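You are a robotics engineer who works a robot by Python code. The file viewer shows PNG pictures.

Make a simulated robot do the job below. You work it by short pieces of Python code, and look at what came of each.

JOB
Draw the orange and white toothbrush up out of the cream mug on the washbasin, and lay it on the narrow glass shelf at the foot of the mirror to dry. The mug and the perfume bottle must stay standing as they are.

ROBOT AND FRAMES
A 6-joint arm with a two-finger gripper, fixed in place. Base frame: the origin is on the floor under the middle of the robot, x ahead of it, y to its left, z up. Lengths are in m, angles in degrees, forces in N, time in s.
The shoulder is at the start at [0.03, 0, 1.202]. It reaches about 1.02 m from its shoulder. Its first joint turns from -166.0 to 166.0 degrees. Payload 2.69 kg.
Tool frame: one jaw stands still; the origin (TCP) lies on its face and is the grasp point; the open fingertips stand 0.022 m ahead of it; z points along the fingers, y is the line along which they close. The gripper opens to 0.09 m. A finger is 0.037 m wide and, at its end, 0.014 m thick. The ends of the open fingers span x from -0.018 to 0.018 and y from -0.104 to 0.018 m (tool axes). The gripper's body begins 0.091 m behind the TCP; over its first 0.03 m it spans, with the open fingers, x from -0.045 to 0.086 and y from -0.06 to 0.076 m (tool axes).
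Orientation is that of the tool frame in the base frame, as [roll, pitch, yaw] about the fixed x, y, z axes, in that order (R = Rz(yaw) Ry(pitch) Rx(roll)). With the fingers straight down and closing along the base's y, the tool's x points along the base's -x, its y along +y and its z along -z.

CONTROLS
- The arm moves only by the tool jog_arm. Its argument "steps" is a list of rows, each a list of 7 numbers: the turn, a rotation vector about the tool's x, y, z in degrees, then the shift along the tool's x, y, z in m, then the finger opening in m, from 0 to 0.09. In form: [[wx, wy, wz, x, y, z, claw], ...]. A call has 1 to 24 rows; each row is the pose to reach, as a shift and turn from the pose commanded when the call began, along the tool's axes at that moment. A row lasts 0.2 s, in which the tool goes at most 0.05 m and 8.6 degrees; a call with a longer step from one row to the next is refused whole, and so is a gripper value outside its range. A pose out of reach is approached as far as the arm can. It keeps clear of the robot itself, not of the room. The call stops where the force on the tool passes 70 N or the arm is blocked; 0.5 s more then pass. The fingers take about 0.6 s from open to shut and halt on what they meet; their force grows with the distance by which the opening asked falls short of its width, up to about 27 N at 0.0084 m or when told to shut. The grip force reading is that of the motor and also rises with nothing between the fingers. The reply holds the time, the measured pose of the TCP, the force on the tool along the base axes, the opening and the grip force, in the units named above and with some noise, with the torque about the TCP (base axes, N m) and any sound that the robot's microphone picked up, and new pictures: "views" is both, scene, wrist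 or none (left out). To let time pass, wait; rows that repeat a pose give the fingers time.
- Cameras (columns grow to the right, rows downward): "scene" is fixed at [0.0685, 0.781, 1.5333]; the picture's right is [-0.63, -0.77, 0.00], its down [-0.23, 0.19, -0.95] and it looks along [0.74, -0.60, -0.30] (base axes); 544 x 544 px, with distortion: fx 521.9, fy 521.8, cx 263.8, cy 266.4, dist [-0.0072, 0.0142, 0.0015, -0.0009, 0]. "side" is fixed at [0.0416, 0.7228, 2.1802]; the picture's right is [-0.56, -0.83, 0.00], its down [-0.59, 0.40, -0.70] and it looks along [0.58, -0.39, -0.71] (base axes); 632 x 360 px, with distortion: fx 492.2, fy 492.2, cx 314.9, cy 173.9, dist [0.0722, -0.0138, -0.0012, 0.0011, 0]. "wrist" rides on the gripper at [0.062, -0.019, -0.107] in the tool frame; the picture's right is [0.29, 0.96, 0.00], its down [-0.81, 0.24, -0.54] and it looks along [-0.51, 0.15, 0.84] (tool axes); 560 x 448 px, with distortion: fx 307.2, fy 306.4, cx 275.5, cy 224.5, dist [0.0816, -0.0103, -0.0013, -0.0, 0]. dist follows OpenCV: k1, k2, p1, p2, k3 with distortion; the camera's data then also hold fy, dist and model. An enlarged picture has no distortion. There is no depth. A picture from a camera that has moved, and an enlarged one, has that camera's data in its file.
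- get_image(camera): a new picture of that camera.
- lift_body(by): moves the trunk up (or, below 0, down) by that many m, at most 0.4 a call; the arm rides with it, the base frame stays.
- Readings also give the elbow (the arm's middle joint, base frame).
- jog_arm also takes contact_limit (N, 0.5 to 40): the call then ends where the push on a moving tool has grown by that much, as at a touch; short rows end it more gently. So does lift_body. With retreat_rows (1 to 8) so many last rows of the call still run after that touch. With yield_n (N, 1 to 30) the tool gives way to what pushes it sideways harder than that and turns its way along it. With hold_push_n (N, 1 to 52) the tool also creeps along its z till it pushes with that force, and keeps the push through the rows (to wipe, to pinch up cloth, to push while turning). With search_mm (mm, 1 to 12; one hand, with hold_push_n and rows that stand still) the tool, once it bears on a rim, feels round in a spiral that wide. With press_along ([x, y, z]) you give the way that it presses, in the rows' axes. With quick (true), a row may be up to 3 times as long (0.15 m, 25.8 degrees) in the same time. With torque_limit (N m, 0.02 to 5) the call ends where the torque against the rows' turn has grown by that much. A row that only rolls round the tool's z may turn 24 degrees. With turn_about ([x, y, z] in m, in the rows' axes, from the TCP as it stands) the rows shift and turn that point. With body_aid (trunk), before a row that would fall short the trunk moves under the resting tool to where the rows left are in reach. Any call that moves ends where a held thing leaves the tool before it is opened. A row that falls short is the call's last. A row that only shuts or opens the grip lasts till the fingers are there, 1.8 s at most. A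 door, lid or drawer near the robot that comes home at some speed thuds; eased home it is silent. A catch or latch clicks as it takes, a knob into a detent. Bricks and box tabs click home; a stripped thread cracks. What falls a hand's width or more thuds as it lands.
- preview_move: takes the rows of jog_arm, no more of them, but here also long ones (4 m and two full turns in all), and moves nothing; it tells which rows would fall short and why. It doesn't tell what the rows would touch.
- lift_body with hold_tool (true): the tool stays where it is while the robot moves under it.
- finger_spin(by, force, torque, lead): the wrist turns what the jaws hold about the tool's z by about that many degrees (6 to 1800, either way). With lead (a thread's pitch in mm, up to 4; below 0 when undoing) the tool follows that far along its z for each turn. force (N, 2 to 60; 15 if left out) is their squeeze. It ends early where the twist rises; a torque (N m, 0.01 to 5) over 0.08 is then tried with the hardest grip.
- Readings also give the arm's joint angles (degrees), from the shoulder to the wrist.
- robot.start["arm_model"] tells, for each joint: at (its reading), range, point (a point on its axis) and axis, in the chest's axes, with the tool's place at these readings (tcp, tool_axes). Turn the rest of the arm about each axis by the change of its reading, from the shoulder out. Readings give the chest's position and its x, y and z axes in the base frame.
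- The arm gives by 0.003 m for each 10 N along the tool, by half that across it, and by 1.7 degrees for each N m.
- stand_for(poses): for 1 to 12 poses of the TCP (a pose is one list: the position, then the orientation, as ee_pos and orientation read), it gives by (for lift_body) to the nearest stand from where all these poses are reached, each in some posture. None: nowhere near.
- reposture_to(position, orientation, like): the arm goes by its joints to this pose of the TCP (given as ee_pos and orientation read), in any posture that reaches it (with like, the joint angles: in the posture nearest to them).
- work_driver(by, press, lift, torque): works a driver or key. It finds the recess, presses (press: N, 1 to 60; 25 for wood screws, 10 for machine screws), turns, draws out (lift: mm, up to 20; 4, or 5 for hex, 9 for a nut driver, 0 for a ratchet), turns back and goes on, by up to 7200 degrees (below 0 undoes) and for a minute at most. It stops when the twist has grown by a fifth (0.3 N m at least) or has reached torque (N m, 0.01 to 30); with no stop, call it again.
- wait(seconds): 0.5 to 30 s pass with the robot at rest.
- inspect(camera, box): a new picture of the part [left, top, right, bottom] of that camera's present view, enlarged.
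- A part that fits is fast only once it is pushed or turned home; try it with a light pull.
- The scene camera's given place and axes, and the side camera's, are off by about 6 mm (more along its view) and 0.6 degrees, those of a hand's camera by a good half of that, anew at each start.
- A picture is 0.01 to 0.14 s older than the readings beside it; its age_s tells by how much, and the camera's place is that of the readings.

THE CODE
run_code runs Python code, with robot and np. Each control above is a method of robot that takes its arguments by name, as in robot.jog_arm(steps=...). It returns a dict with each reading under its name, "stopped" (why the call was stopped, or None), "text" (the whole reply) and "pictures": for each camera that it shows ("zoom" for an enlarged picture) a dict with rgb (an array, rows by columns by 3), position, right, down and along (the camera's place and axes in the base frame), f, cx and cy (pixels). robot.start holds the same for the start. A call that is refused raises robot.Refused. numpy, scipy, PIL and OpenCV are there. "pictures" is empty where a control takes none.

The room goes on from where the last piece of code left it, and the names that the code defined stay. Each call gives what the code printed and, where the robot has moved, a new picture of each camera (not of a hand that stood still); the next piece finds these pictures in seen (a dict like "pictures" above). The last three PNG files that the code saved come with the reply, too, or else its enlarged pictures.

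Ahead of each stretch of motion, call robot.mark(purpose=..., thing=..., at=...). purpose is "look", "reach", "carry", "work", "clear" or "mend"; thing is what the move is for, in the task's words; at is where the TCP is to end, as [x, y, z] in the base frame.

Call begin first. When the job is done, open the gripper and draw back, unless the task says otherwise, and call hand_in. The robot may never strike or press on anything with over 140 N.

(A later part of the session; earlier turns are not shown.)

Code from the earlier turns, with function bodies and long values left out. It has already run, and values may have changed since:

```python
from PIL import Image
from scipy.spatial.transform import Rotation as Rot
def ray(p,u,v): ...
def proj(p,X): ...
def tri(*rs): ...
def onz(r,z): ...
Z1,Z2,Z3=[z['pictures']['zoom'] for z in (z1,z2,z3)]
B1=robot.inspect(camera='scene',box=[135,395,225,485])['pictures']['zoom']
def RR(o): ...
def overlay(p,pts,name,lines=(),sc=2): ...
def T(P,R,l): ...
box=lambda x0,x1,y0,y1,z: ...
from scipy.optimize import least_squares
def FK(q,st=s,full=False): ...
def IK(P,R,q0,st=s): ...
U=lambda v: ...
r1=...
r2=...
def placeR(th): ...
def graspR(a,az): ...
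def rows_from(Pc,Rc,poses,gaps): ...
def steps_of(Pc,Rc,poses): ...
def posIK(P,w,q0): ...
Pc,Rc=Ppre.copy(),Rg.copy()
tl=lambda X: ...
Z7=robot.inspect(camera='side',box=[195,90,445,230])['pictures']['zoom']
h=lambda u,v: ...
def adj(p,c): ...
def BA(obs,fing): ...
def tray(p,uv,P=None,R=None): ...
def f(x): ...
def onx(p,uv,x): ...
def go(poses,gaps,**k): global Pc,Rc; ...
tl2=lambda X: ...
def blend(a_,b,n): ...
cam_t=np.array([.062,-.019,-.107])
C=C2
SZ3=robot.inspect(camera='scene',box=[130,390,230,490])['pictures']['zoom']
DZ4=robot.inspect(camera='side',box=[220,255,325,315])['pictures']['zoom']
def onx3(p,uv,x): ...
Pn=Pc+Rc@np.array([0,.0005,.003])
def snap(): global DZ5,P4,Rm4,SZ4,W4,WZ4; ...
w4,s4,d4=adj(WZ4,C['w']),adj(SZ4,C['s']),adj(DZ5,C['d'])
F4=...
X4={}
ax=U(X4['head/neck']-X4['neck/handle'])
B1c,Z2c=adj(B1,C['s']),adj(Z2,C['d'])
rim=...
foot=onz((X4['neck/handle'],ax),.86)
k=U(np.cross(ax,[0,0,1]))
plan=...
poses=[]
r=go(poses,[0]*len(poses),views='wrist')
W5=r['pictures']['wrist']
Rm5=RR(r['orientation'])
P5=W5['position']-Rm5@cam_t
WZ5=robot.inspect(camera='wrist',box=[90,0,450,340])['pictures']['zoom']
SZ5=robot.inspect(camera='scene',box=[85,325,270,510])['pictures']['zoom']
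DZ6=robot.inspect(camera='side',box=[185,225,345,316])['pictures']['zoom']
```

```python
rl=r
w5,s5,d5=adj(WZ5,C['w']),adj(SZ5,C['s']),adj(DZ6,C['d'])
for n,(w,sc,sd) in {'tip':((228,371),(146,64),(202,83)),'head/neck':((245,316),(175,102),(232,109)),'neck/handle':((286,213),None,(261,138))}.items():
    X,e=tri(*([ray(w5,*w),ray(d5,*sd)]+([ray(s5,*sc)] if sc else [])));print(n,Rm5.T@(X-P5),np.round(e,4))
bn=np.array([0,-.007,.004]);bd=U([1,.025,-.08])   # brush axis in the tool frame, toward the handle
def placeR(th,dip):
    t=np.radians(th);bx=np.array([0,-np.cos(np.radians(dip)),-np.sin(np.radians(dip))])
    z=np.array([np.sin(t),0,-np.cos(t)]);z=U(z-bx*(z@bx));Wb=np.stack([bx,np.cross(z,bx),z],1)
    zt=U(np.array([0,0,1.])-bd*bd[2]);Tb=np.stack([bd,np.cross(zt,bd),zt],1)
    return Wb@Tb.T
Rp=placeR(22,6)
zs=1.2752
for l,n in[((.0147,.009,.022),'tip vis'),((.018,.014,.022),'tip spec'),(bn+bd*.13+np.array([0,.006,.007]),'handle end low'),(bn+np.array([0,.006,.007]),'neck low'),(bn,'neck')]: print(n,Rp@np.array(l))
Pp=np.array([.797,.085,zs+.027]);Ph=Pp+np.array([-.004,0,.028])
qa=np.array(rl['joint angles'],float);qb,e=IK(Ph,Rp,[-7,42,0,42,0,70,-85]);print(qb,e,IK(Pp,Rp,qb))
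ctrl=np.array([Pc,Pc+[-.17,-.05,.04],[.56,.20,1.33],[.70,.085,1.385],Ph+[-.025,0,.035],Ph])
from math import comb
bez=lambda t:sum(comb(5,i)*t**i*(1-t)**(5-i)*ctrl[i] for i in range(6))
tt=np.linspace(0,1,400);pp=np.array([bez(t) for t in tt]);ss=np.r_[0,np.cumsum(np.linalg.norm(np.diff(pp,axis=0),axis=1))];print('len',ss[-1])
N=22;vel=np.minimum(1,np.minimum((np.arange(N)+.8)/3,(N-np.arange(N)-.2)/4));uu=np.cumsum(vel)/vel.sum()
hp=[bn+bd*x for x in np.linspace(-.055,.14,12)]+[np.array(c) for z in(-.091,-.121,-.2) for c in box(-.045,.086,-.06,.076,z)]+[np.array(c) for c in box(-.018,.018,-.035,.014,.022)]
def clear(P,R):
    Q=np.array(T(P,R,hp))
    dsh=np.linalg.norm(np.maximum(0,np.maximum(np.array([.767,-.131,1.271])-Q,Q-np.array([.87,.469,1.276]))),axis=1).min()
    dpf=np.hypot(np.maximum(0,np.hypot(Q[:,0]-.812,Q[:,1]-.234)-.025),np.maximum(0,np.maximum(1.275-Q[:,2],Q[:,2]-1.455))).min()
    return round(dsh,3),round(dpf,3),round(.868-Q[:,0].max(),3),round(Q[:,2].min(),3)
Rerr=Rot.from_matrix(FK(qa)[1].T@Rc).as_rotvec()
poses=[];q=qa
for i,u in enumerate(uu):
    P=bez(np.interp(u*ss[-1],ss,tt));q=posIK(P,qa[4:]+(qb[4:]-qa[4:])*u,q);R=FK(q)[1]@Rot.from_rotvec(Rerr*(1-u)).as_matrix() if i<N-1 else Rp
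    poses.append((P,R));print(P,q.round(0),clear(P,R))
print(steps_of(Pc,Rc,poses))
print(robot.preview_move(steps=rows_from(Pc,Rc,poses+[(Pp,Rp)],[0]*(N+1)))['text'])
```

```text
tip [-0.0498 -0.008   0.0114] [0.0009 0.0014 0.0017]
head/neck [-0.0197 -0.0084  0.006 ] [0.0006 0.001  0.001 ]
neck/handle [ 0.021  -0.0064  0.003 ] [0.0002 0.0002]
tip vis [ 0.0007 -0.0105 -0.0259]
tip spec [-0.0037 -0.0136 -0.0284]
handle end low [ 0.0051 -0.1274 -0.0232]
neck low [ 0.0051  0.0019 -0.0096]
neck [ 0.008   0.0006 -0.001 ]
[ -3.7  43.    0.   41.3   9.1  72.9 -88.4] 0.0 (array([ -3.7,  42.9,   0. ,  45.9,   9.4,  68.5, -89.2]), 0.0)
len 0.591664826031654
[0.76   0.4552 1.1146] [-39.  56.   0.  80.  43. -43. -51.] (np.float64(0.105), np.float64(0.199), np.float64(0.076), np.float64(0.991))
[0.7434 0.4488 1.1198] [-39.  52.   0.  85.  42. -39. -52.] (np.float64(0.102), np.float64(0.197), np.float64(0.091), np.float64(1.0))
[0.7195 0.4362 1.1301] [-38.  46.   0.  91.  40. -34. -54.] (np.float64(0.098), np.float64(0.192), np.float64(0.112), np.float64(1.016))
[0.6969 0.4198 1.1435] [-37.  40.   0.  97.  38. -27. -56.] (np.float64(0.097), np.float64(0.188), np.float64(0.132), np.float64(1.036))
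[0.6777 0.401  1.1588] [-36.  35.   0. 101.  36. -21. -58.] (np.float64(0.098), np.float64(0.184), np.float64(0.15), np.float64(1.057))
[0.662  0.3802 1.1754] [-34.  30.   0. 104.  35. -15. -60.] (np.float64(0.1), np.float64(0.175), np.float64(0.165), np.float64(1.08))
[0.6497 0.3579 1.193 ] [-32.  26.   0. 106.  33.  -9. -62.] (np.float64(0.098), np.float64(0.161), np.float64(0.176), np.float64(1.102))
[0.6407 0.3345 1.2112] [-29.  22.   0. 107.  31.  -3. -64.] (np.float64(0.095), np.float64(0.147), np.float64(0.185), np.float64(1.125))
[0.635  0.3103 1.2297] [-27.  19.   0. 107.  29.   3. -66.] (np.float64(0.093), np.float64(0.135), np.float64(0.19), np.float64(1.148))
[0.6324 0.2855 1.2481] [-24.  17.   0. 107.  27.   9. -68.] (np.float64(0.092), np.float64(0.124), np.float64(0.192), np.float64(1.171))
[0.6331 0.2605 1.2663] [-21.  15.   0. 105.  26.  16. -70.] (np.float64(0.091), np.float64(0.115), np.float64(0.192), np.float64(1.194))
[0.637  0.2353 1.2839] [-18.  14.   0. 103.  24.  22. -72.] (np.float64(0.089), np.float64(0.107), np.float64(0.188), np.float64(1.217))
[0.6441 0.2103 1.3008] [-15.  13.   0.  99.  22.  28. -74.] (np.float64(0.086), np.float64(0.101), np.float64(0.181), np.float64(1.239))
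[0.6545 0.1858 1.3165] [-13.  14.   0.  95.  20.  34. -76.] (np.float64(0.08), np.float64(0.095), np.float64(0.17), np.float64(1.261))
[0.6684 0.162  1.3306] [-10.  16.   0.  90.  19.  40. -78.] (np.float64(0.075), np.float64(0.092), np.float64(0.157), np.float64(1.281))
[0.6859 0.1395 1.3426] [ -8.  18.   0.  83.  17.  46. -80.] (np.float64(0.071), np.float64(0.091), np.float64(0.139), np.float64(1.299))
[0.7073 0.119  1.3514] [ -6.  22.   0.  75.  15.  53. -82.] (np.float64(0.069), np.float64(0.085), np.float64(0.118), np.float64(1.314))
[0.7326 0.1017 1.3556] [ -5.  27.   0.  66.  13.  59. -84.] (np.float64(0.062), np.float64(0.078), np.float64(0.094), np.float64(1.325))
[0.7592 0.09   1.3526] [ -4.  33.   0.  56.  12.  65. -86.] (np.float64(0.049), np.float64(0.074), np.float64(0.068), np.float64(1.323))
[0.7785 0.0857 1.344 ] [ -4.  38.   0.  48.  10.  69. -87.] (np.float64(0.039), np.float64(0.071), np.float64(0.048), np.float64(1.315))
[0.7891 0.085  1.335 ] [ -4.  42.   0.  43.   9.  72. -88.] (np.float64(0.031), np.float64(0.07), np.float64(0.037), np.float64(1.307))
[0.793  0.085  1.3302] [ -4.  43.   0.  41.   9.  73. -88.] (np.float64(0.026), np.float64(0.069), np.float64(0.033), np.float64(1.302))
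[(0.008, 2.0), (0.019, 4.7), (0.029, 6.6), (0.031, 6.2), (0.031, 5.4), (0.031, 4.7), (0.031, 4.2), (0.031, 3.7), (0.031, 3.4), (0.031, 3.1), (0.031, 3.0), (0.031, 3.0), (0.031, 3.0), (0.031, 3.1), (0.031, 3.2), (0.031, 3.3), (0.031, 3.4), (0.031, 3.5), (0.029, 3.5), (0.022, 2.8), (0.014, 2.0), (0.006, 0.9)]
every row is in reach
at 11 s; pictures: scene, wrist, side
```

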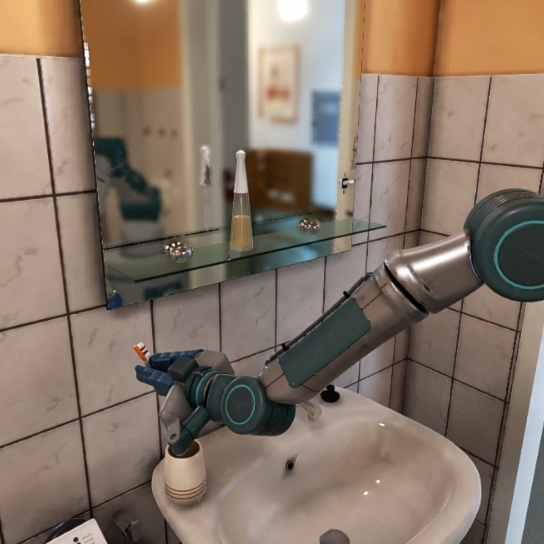

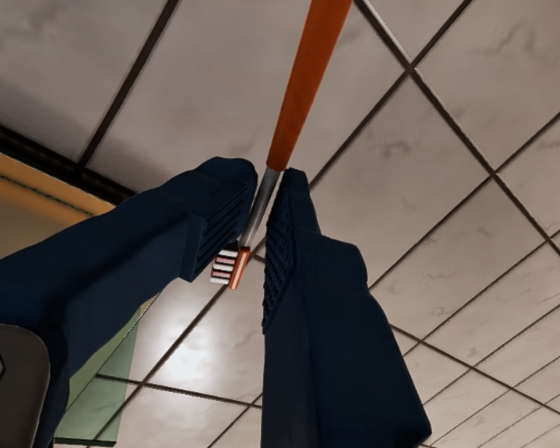

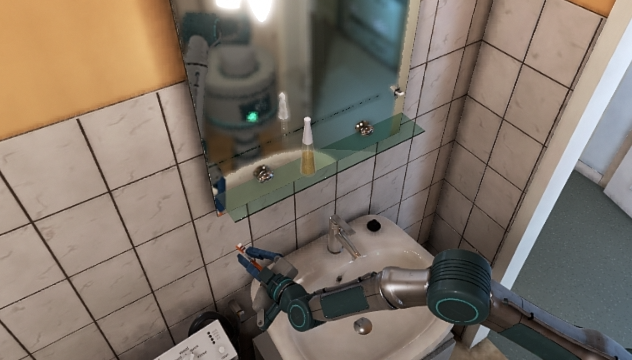

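```python
robot.mark(purpose='carry',thing='toothbrush',at=Ph.tolist())
r=go(poses,[0]*N,views='wrist')
W6=r['pictures']['wrist'];Rm6=RR(r['orientation']);P6=W6['position']-Rm6@cam_t
print(P6,Pc)
WZ6=robot.inspect(camera='wrist',box=[90,0,450,340])['pictures']['zoom']
SZ6=robot.inspect(camera='scene',box=[255,140,395,280])['pictures']['zoom']
DZ7=robot.inspect(camera='side',box=[290,95,440,180])['pictures']['zoom']
```

```text
time_s: 15.7
ee_pos: [0.7924, 0.0822, 1.3305]
orientation: [-157.3, 9.7, -86.9]
contact_force: [-0.4, 0.1, 0.2]
ft_torque: [0.08, -0.02, 0.0]
finger_gap: 0.0099
grasp_force: 27.0
joint angles: [-3.4, 41.5, 0.0, 43.7, 9.3, 71.9, -88.9]
elbow: [0.3272, 0.0166, 1.4786]
joints allow a turn about the tool's z of: [260.0, -80.0]
trunk travel left (down, up): [-0.271, 0.269]
chest position: [0.0042, 0.0003, 1.2022]
chest axes: [[1.0, 0.0, -0.004], [0.0, 1.0, -0.0002], [0.004, 0.0002, 1.0]]
[0.7919 0.0812 1.3291] [0.793  0.085  1.3302]
at 16 s; pictures: scene, wrist, side, 048_zoom.png, 049_zoom.png, 050_zoom.png
```

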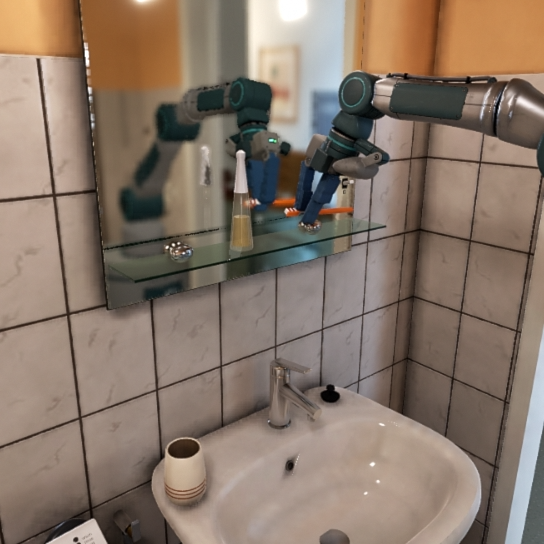

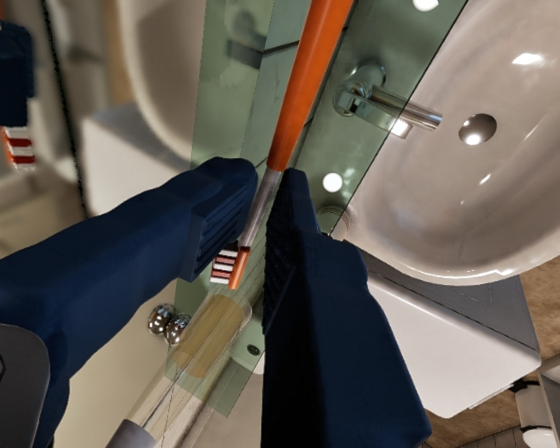

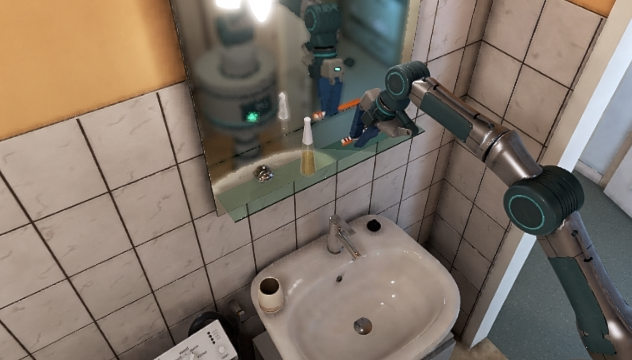

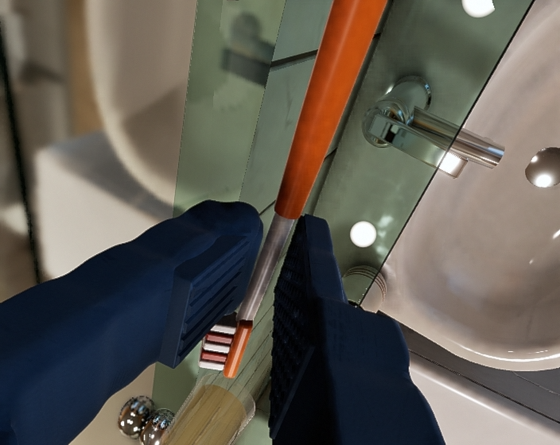

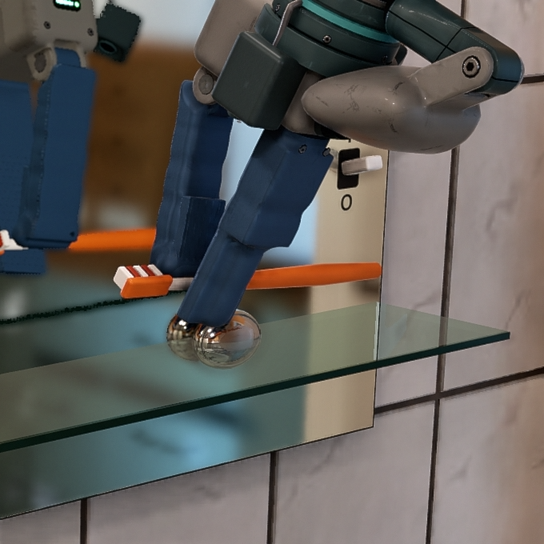

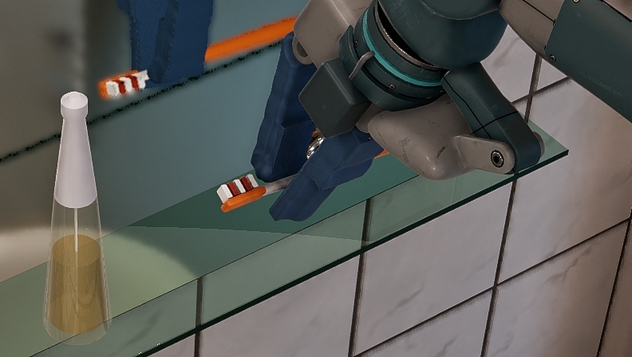

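```python
w6,s6,d6=adj(WZ6,C['w']),adj(SZ6,C['s']),adj(DZ7,C['d'])
tl6=lambda X:Rm6.T@(X-P6)
for n,(w,sc,sd) in {'tip':((228,371),(122,292),(222,208)),'head/neck':((245,316),(170,285),(265,190))}.items():
    X,e=tri(ray(w6,*w),ray(d6,*sd),ray(s6,*sc));print(n,X,tl6(X),np.round(e,4))
o,da=ray(w6,286,213);_,db=ray(w6,360,0);n=U(np.cross(da,db))
for nm,uv in(('handle start',(250,281)),('mid',(315,275.5)),('end',(380,270))):
    o2,dd=ray(s6,*uv);X=o2+dd*((o-o2)@n)/(dd@n);print(nm,X,tl6(X))
X,e=tri(ray(s6,183,320),ray(d6,273,220));print('finger tip',X,tl6(X),e)
shelf=[(.767,-.131,1.2745),(.867,-.131,1.2745),(.867,.469,1.276),(.767,.469,1.276),(.767,-.131,1.2745)]
L=[shelf,T(P6,Rm6,box(-.0147,.0147,0,.009,.022)),T(P6,Rm6,[bn-bd*.05,bn+bd*.135])]
overlay(s6,[],'a.png',L)
Ls=[[(x,y,1.275) for y in np.linspace(0,.469,30)] for x in(.767,.867)]
overlay(adj(W6,C['w']),[],'b.png',Ls)
```

```text
tip [0.8009 0.1348 1.3278] [-0.0521 -0.007   0.0141] [0.0013 0.0009 0.0015]
head/neck [0.8008 0.1026 1.3271] [-0.0203 -0.0072  0.009 ] [0.0016 0.0013 0.0015]
handle start [0.801  0.0457 1.3202] [ 0.0368 -0.0056  0.0053]
mid [ 0.8012 -0.0034  1.3168] [ 0.0858 -0.0052 -0.0002]
end [ 0.8013 -0.0554  1.3133] [ 0.1376 -0.0047 -0.0061]
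finger tip [0.7914 0.1011 1.309 ] [-0.0163  0.0083  0.0216] [0.0005028402668769619, 0.0005028402668770084]
at 16 s; pictures: a.png, b.png
```

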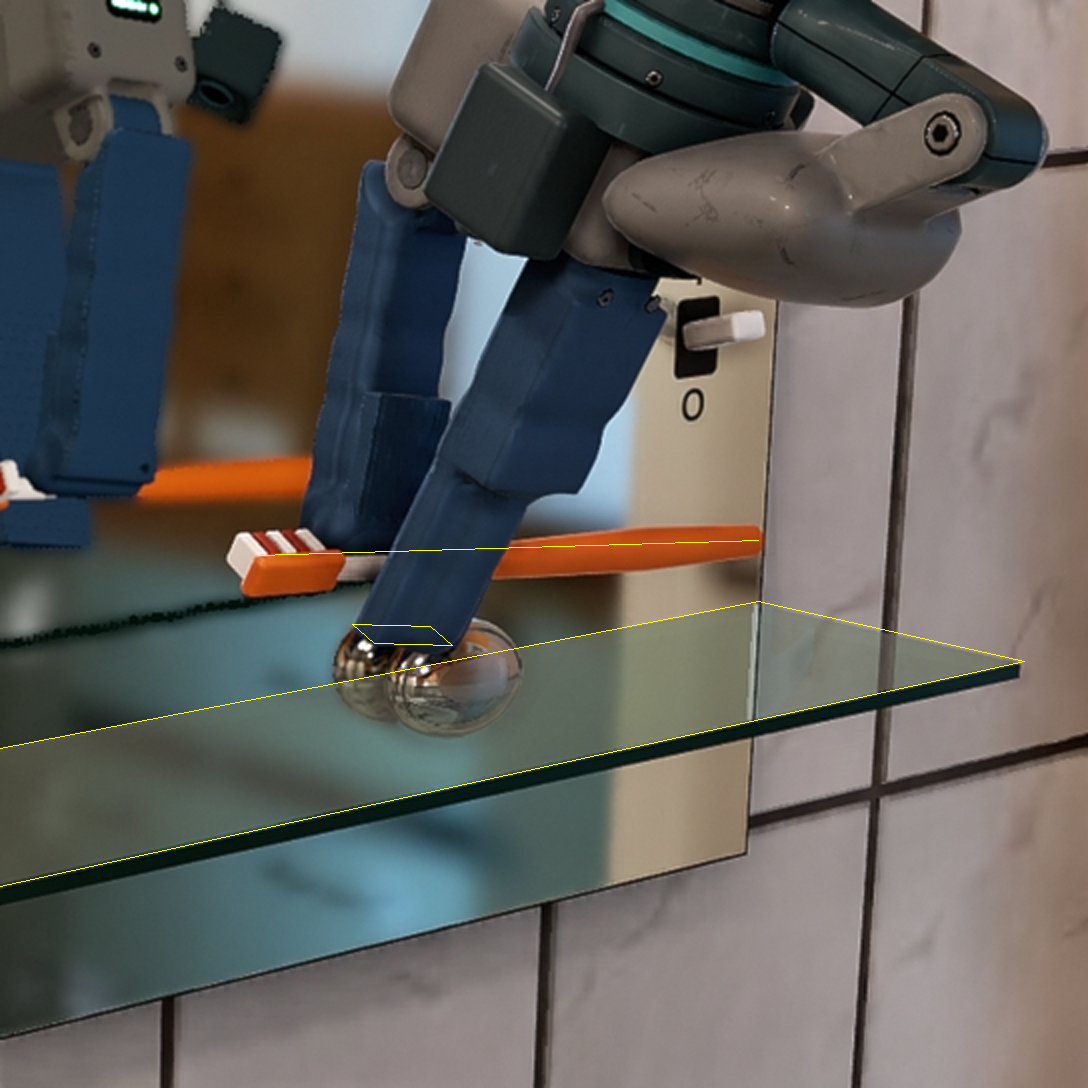

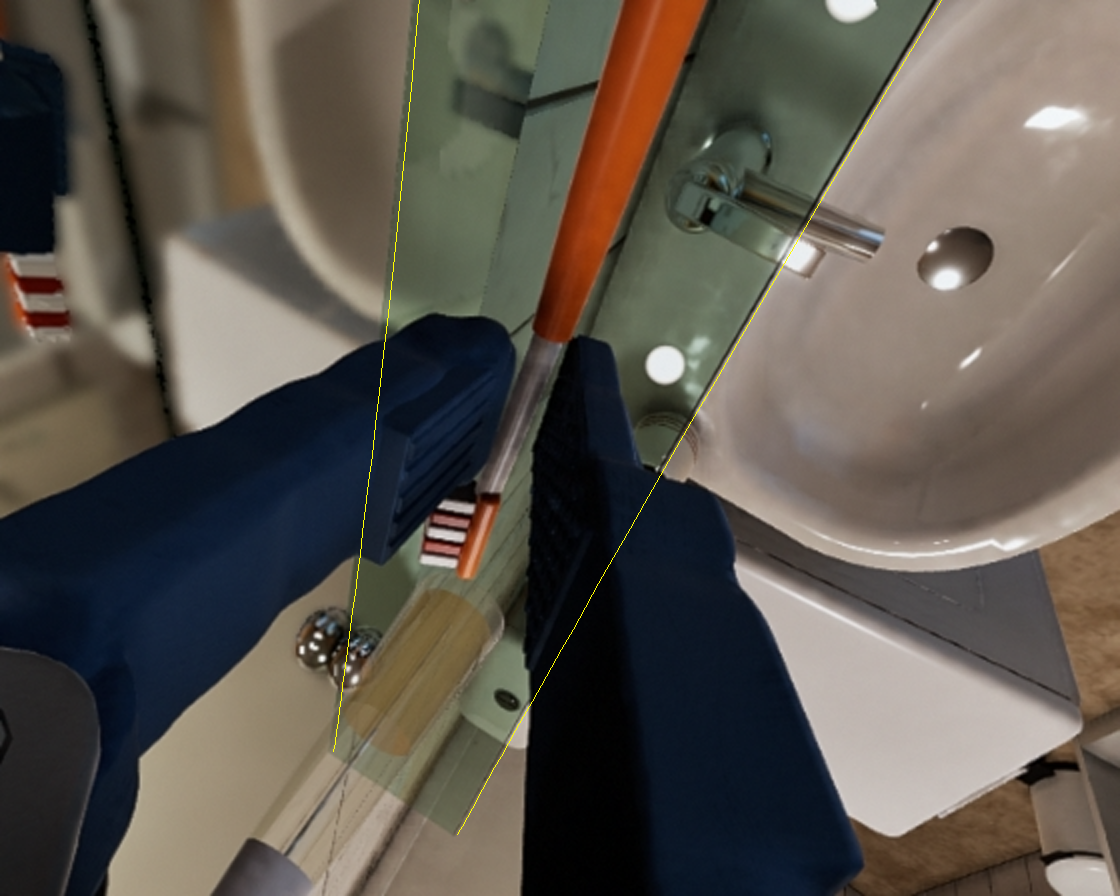

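```python
dz=[.004,.009,.014,.019,.0225,.025,.0265,.0277,.0287,.0297,.0307,.0317,.0327]
dx=[.0015,.0035,.0052,.0065,.007]+[.007]*8
poses=[(Pc+np.array([x,0,-z]),Rc) for x,z in zip(dx,dz)]
robot.mark(purpose='carry',thing='toothbrush',at=(Pc+np.array([.007,0,-.029])).tolist())
r=go(poses,[0]*len(poses),contact_limit=3,views='wrist')
SZ7=robot.inspect(camera='scene',box=[275,165,390,280])['pictures']['zoom']
```

```text
time_s: 18.7
ee_pos: [0.7992, 0.0833, 1.3019]
orientation: [-157.2, 9.7, -86.9]
contact_force: [0.1, 2.0, 0.7]
ft_torque: [0.02, -0.02, 0.01]
finger_gap: 0.0099
grasp_force: 26.3
joint angles: [-3.4, 41.9, 0.0, 47.4, 9.6, 67.8, -89.6]
elbow: [0.3276, 0.0179, 1.4776]
joints allow a turn about the tool's z of: [260.0, -80.0]
trunk travel left (down, up): [-0.271, 0.269]
chest position: [0.004, 0.0003, 1.2022]
chest axes: [[1.0, 0.0, -0.0038], [0.0, 1.0, -0.0002], [0.0038, 0.0002, 1.0]]
stopped in row 12: the force on the tool changed by as much as was asked; the commanded pose now lies on the row's line, as far along as the tool got
at 19 s; pictures: scene, wrist, side, 053_zoom.png
```

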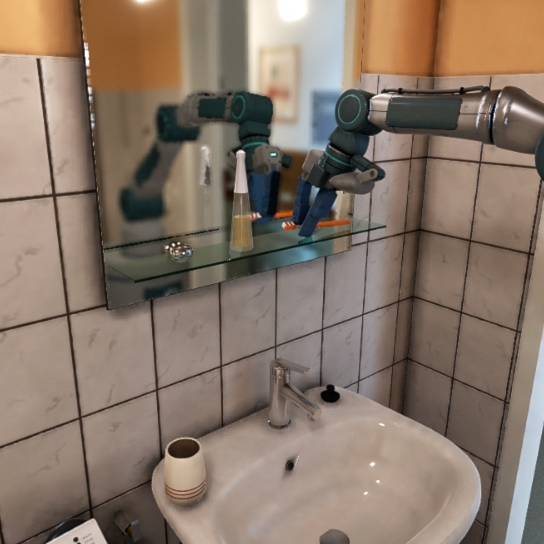

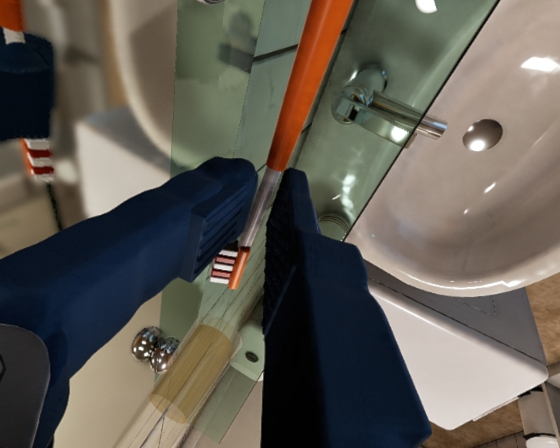

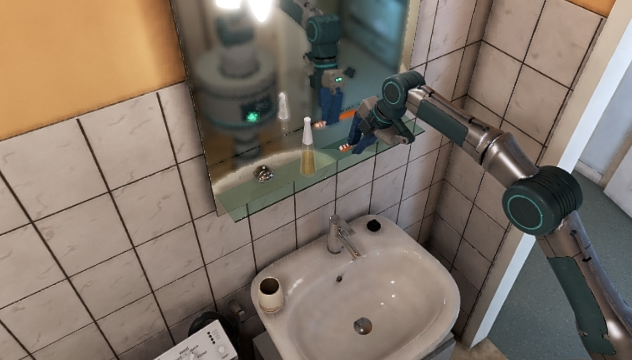

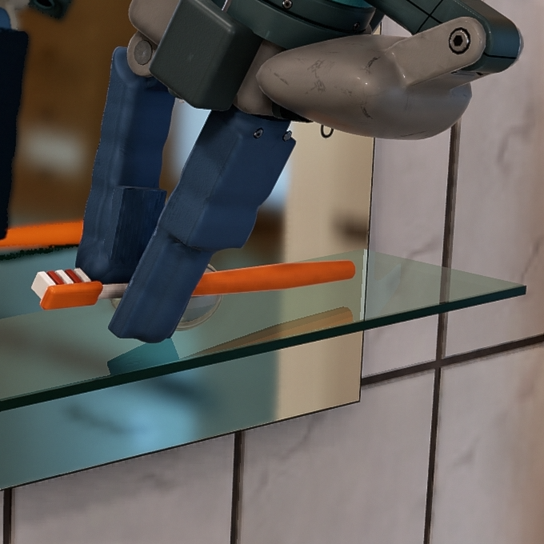

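```python
piv=Pc+Rc@np.array([.0147,.009,.022]);Q=Rot.from_rotvec([np.radians(1.5),0,0]).as_matrix()
Pn,Rn=piv+Q@(Pc-piv)+np.array([0,0,.0002]),Q@Rc
robot.mark(purpose='carry',thing='toothbrush',at=Pn.tolist())
r=go([(Pn,Rn)],[0],views='none')
robot.mark(purpose='clear',thing='toothbrush',at=Pn.tolist())
r=go([(Pn,Rn)]*2,[.0145,.024],views='wrist')
SZ8=robot.inspect(camera='scene',box=[275,165,390,280])['pictures']['zoom']
DZ8=robot.inspect(camera='side',box=[290,95,440,180])['pictures']['zoom']
```

```text
time_s: 19.2
ee_pos: [0.7993, 0.0829, 1.3021]
orientation: [-157.1, 11.3, -86.8]
contact_force: [1.4, 0.7, 3.3]
ft_torque: [-0.03, -0.07, 0.05]
finger_gap: 0.0099
grasp_force: 26.2
joint angles: [-2.9, 41.8, 0.0, 47.8, 11.4, 67.4, -90.3]
elbow: [0.3294, 0.0153, 1.4763]
joints allow a turn about the tool's z of: [260.0, -80.0]
trunk travel left (down, up): [-0.271, 0.269]
chest position: [0.0038, -0.0, 1.2022]
chest axes: [[1.0, 0.0, -0.0037], [0.0, 1.0, 0.0], [0.0037, 0.0, 1.0]]
time_s: 20.5
ee_pos: [0.799, 0.082, 1.3028]
orientation: [-157.3, 11.1, -86.8]
contact_force: [-0.2, 0.3, 0.4]
mean force: [0.0, 0.19, 1.34]
ft_torque: [-0.03, 0.02, 0.0]
finger_gap: 0.0239
grasp_force: 0.1
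joint angles: [-2.9, 41.9, 0.0, 47.5, 11.2, 67.7, -90.2]
elbow: [0.3309, 0.0148, 1.4784]
joints allow a turn about the tool's z of: [260.0, -80.0]
trunk travel left (down, up): [-0.271, 0.269]
chest position: [0.0039, 0.0003, 1.2022]
chest axes: [[1.0, 0.0, -0.0037], [0.0, 1.0, -0.0003], [0.0037, 0.0003, 1.0]]
at 21 s; pictures: scene, wrist, side, 057_zoom.png, 058_zoom.png
```

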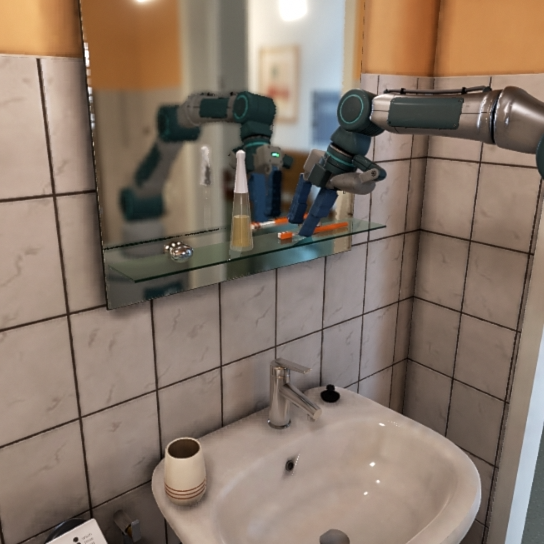

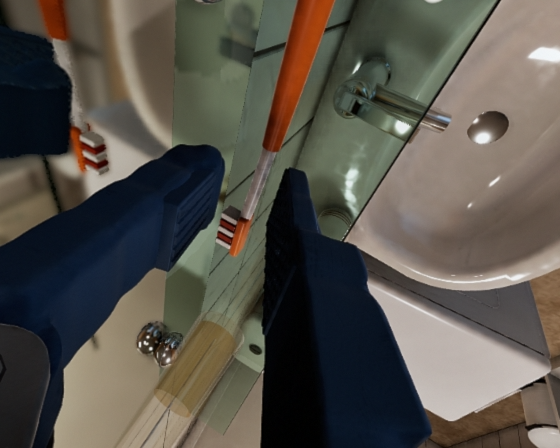

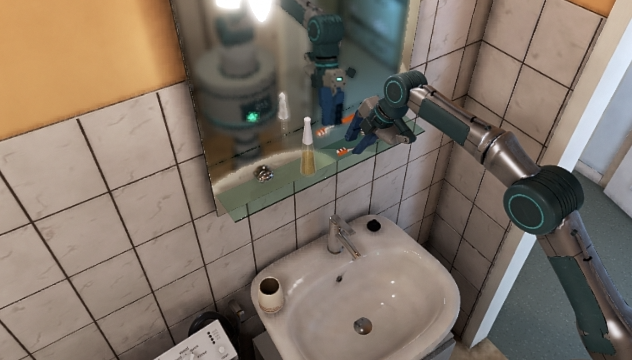

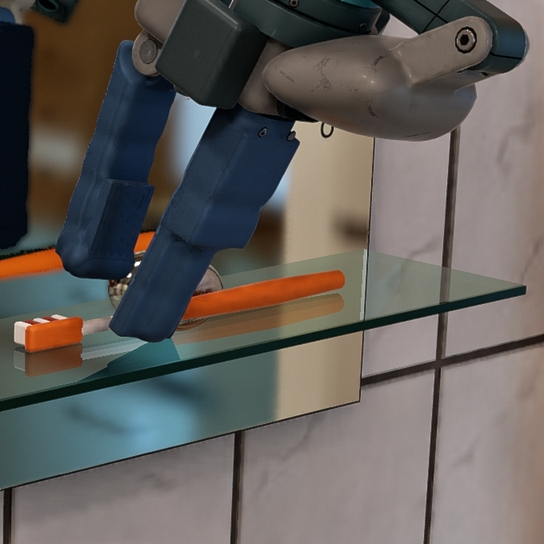

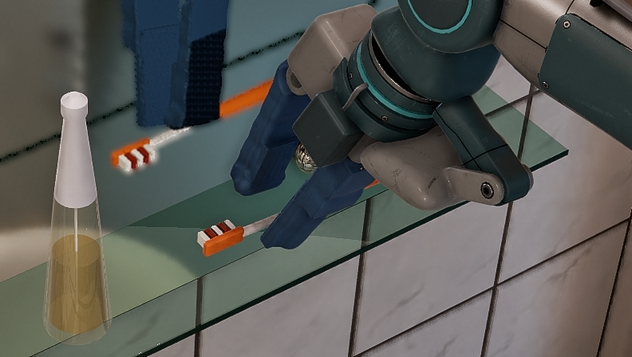

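```python
way=[(-.004,-.001,.006),(-.013,-.003,.020),(-.028,-.006,.040),(-.052,-.009,.060),(-.084,-.011,.077),(-.118,-.012,.089),(-.146,-.012,.096),(-.160,-.012,.099)]
poses=[(Pc+np.array(w),Rc) for w in way]
robot.mark(purpose='clear',thing='toothbrush',at=poses[-1][0].tolist())
r=go(poses,[.024,.024,.028,.04,.055,.072,.085,.09],views='none')
E1=robot.inspect(camera='scene',box=[220,130,395,305])['pictures']['zoom']
E2=robot.inspect(camera='side',box=[195,90,445,230])['pictures']['zoom']
E3=robot.inspect(camera='scene',box=[130,400,240,510])['pictures']['zoom']
Image.fromarray(E1['rgb']).save('a.png');blend(Z7,E2,'b.png');blend(Z1,E3,'c.png')
```

```text
time_s: 23.2
ee_pos: [0.6379, 0.0694, 1.4027]
orientation: [-157.1, 11.0, -87.1]
contact_force: [0.8, 0.7, -0.4]
ft_torque: [0.0, 0.02, -0.02]
finger_gap: 0.0897
grasp_force: 0.0
joint angles: [-2.4, 14.3, 0.0, 76.5, 11.5, 66.4, -90.9]
elbow: [0.1682, 0.0065, 1.586]
joints allow a turn about the tool's z of: [260.0, -80.0]
trunk travel left (down, up): [-0.271, 0.269]
chest position: [0.0034, -0.0007, 1.202]
chest axes: [[1.0, 0.0, -0.0027], [0.0, 1.0, -0.0001], [0.0027, 0.0001, 1.0]]
at 23 s; pictures: scene, wrist, side, a.png, b.png, c.png
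```

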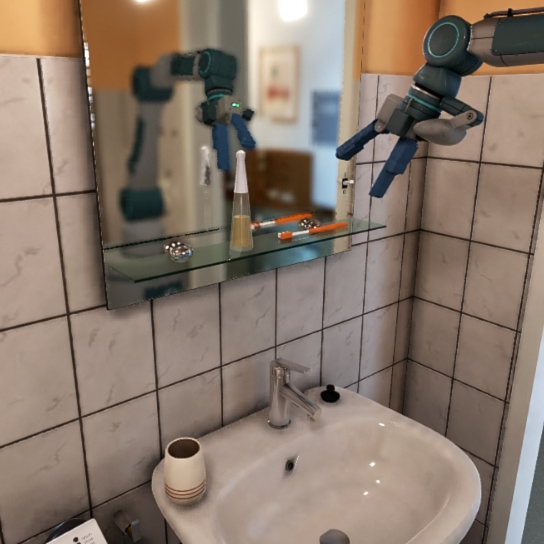

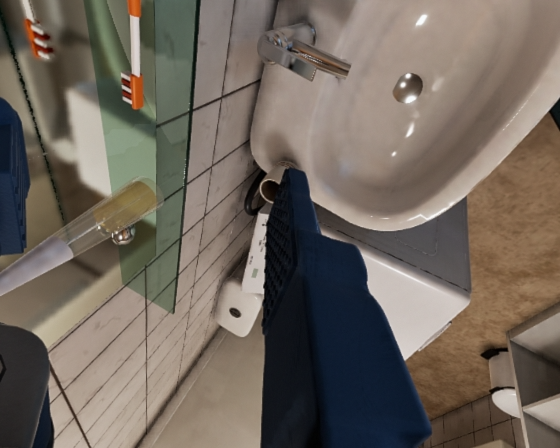

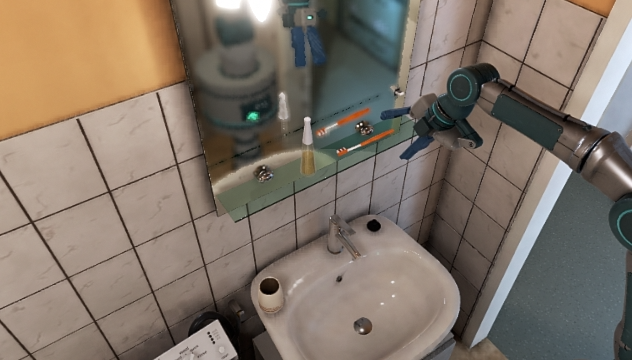

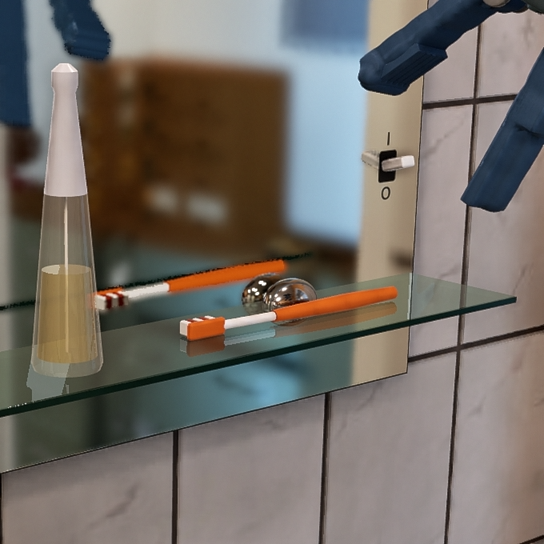

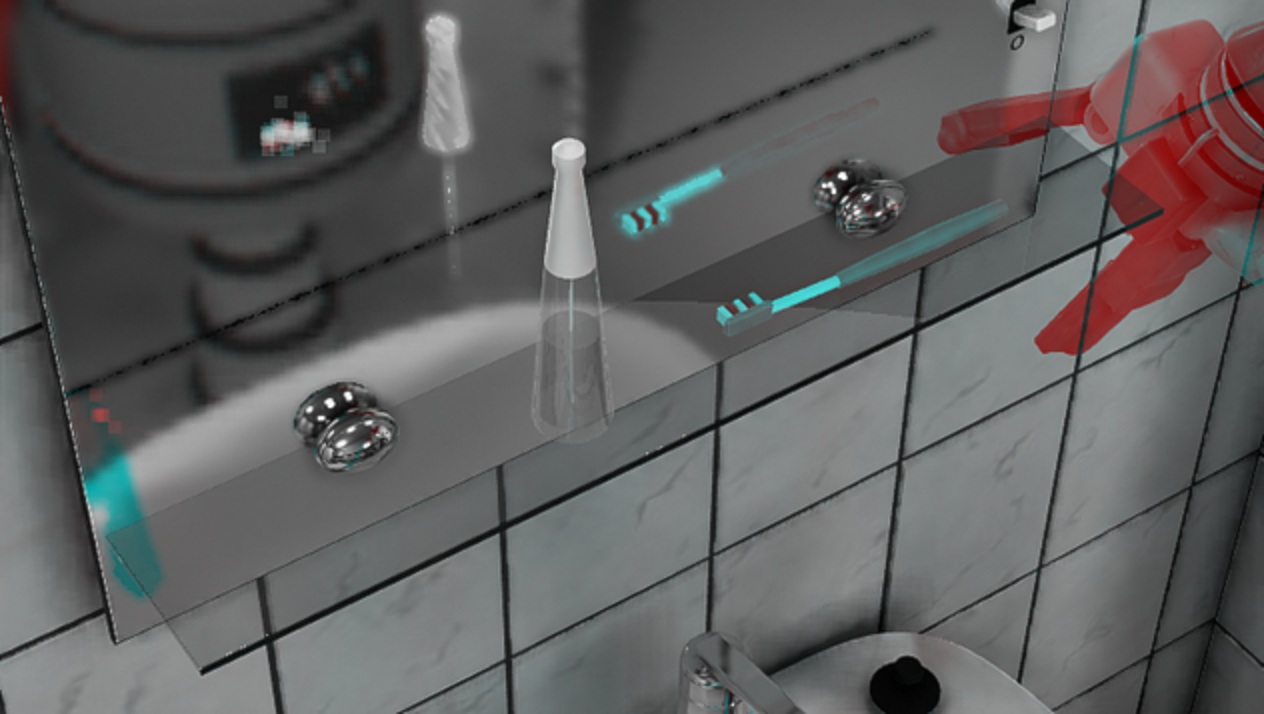

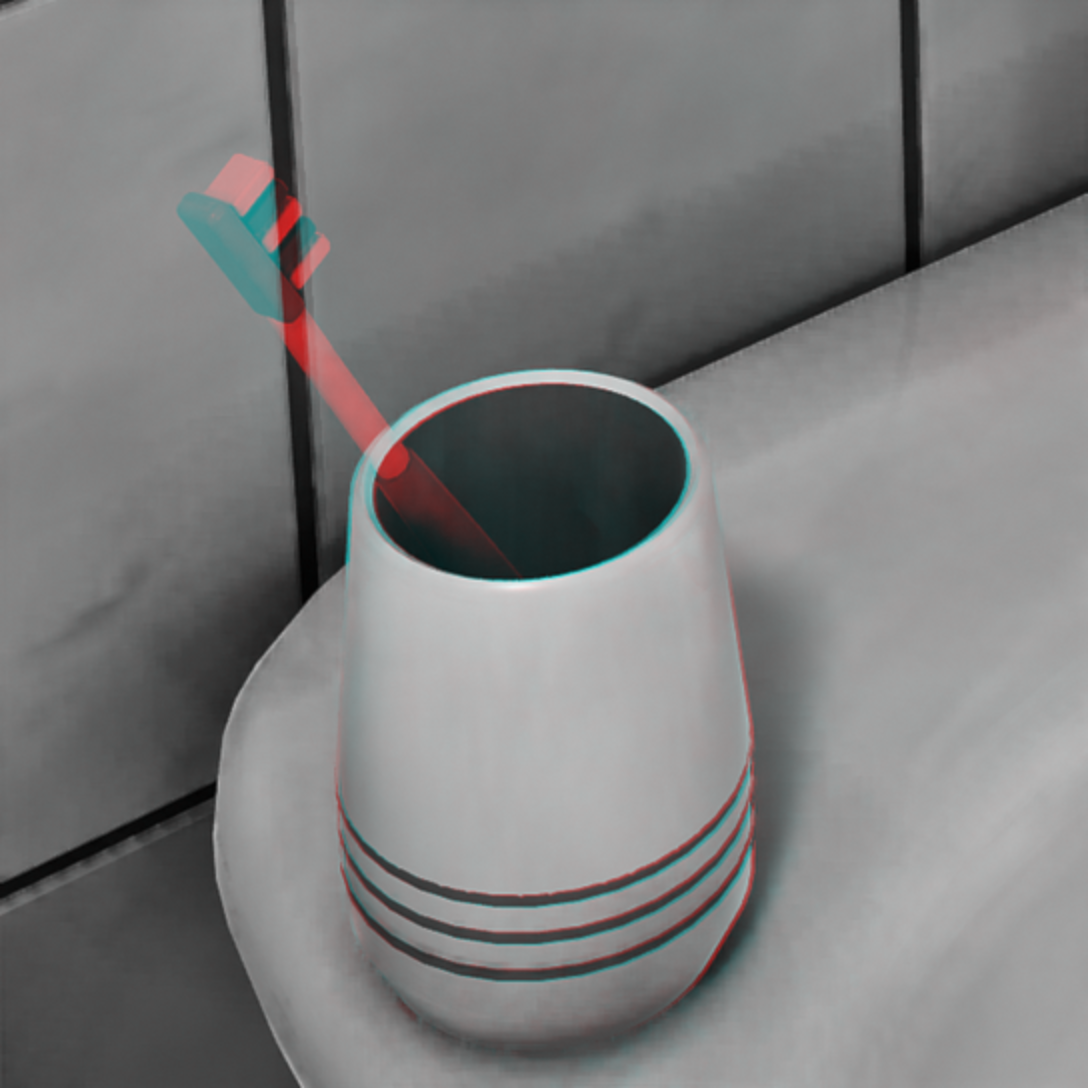

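Request:
hand_in()

```text
Handed in.
```

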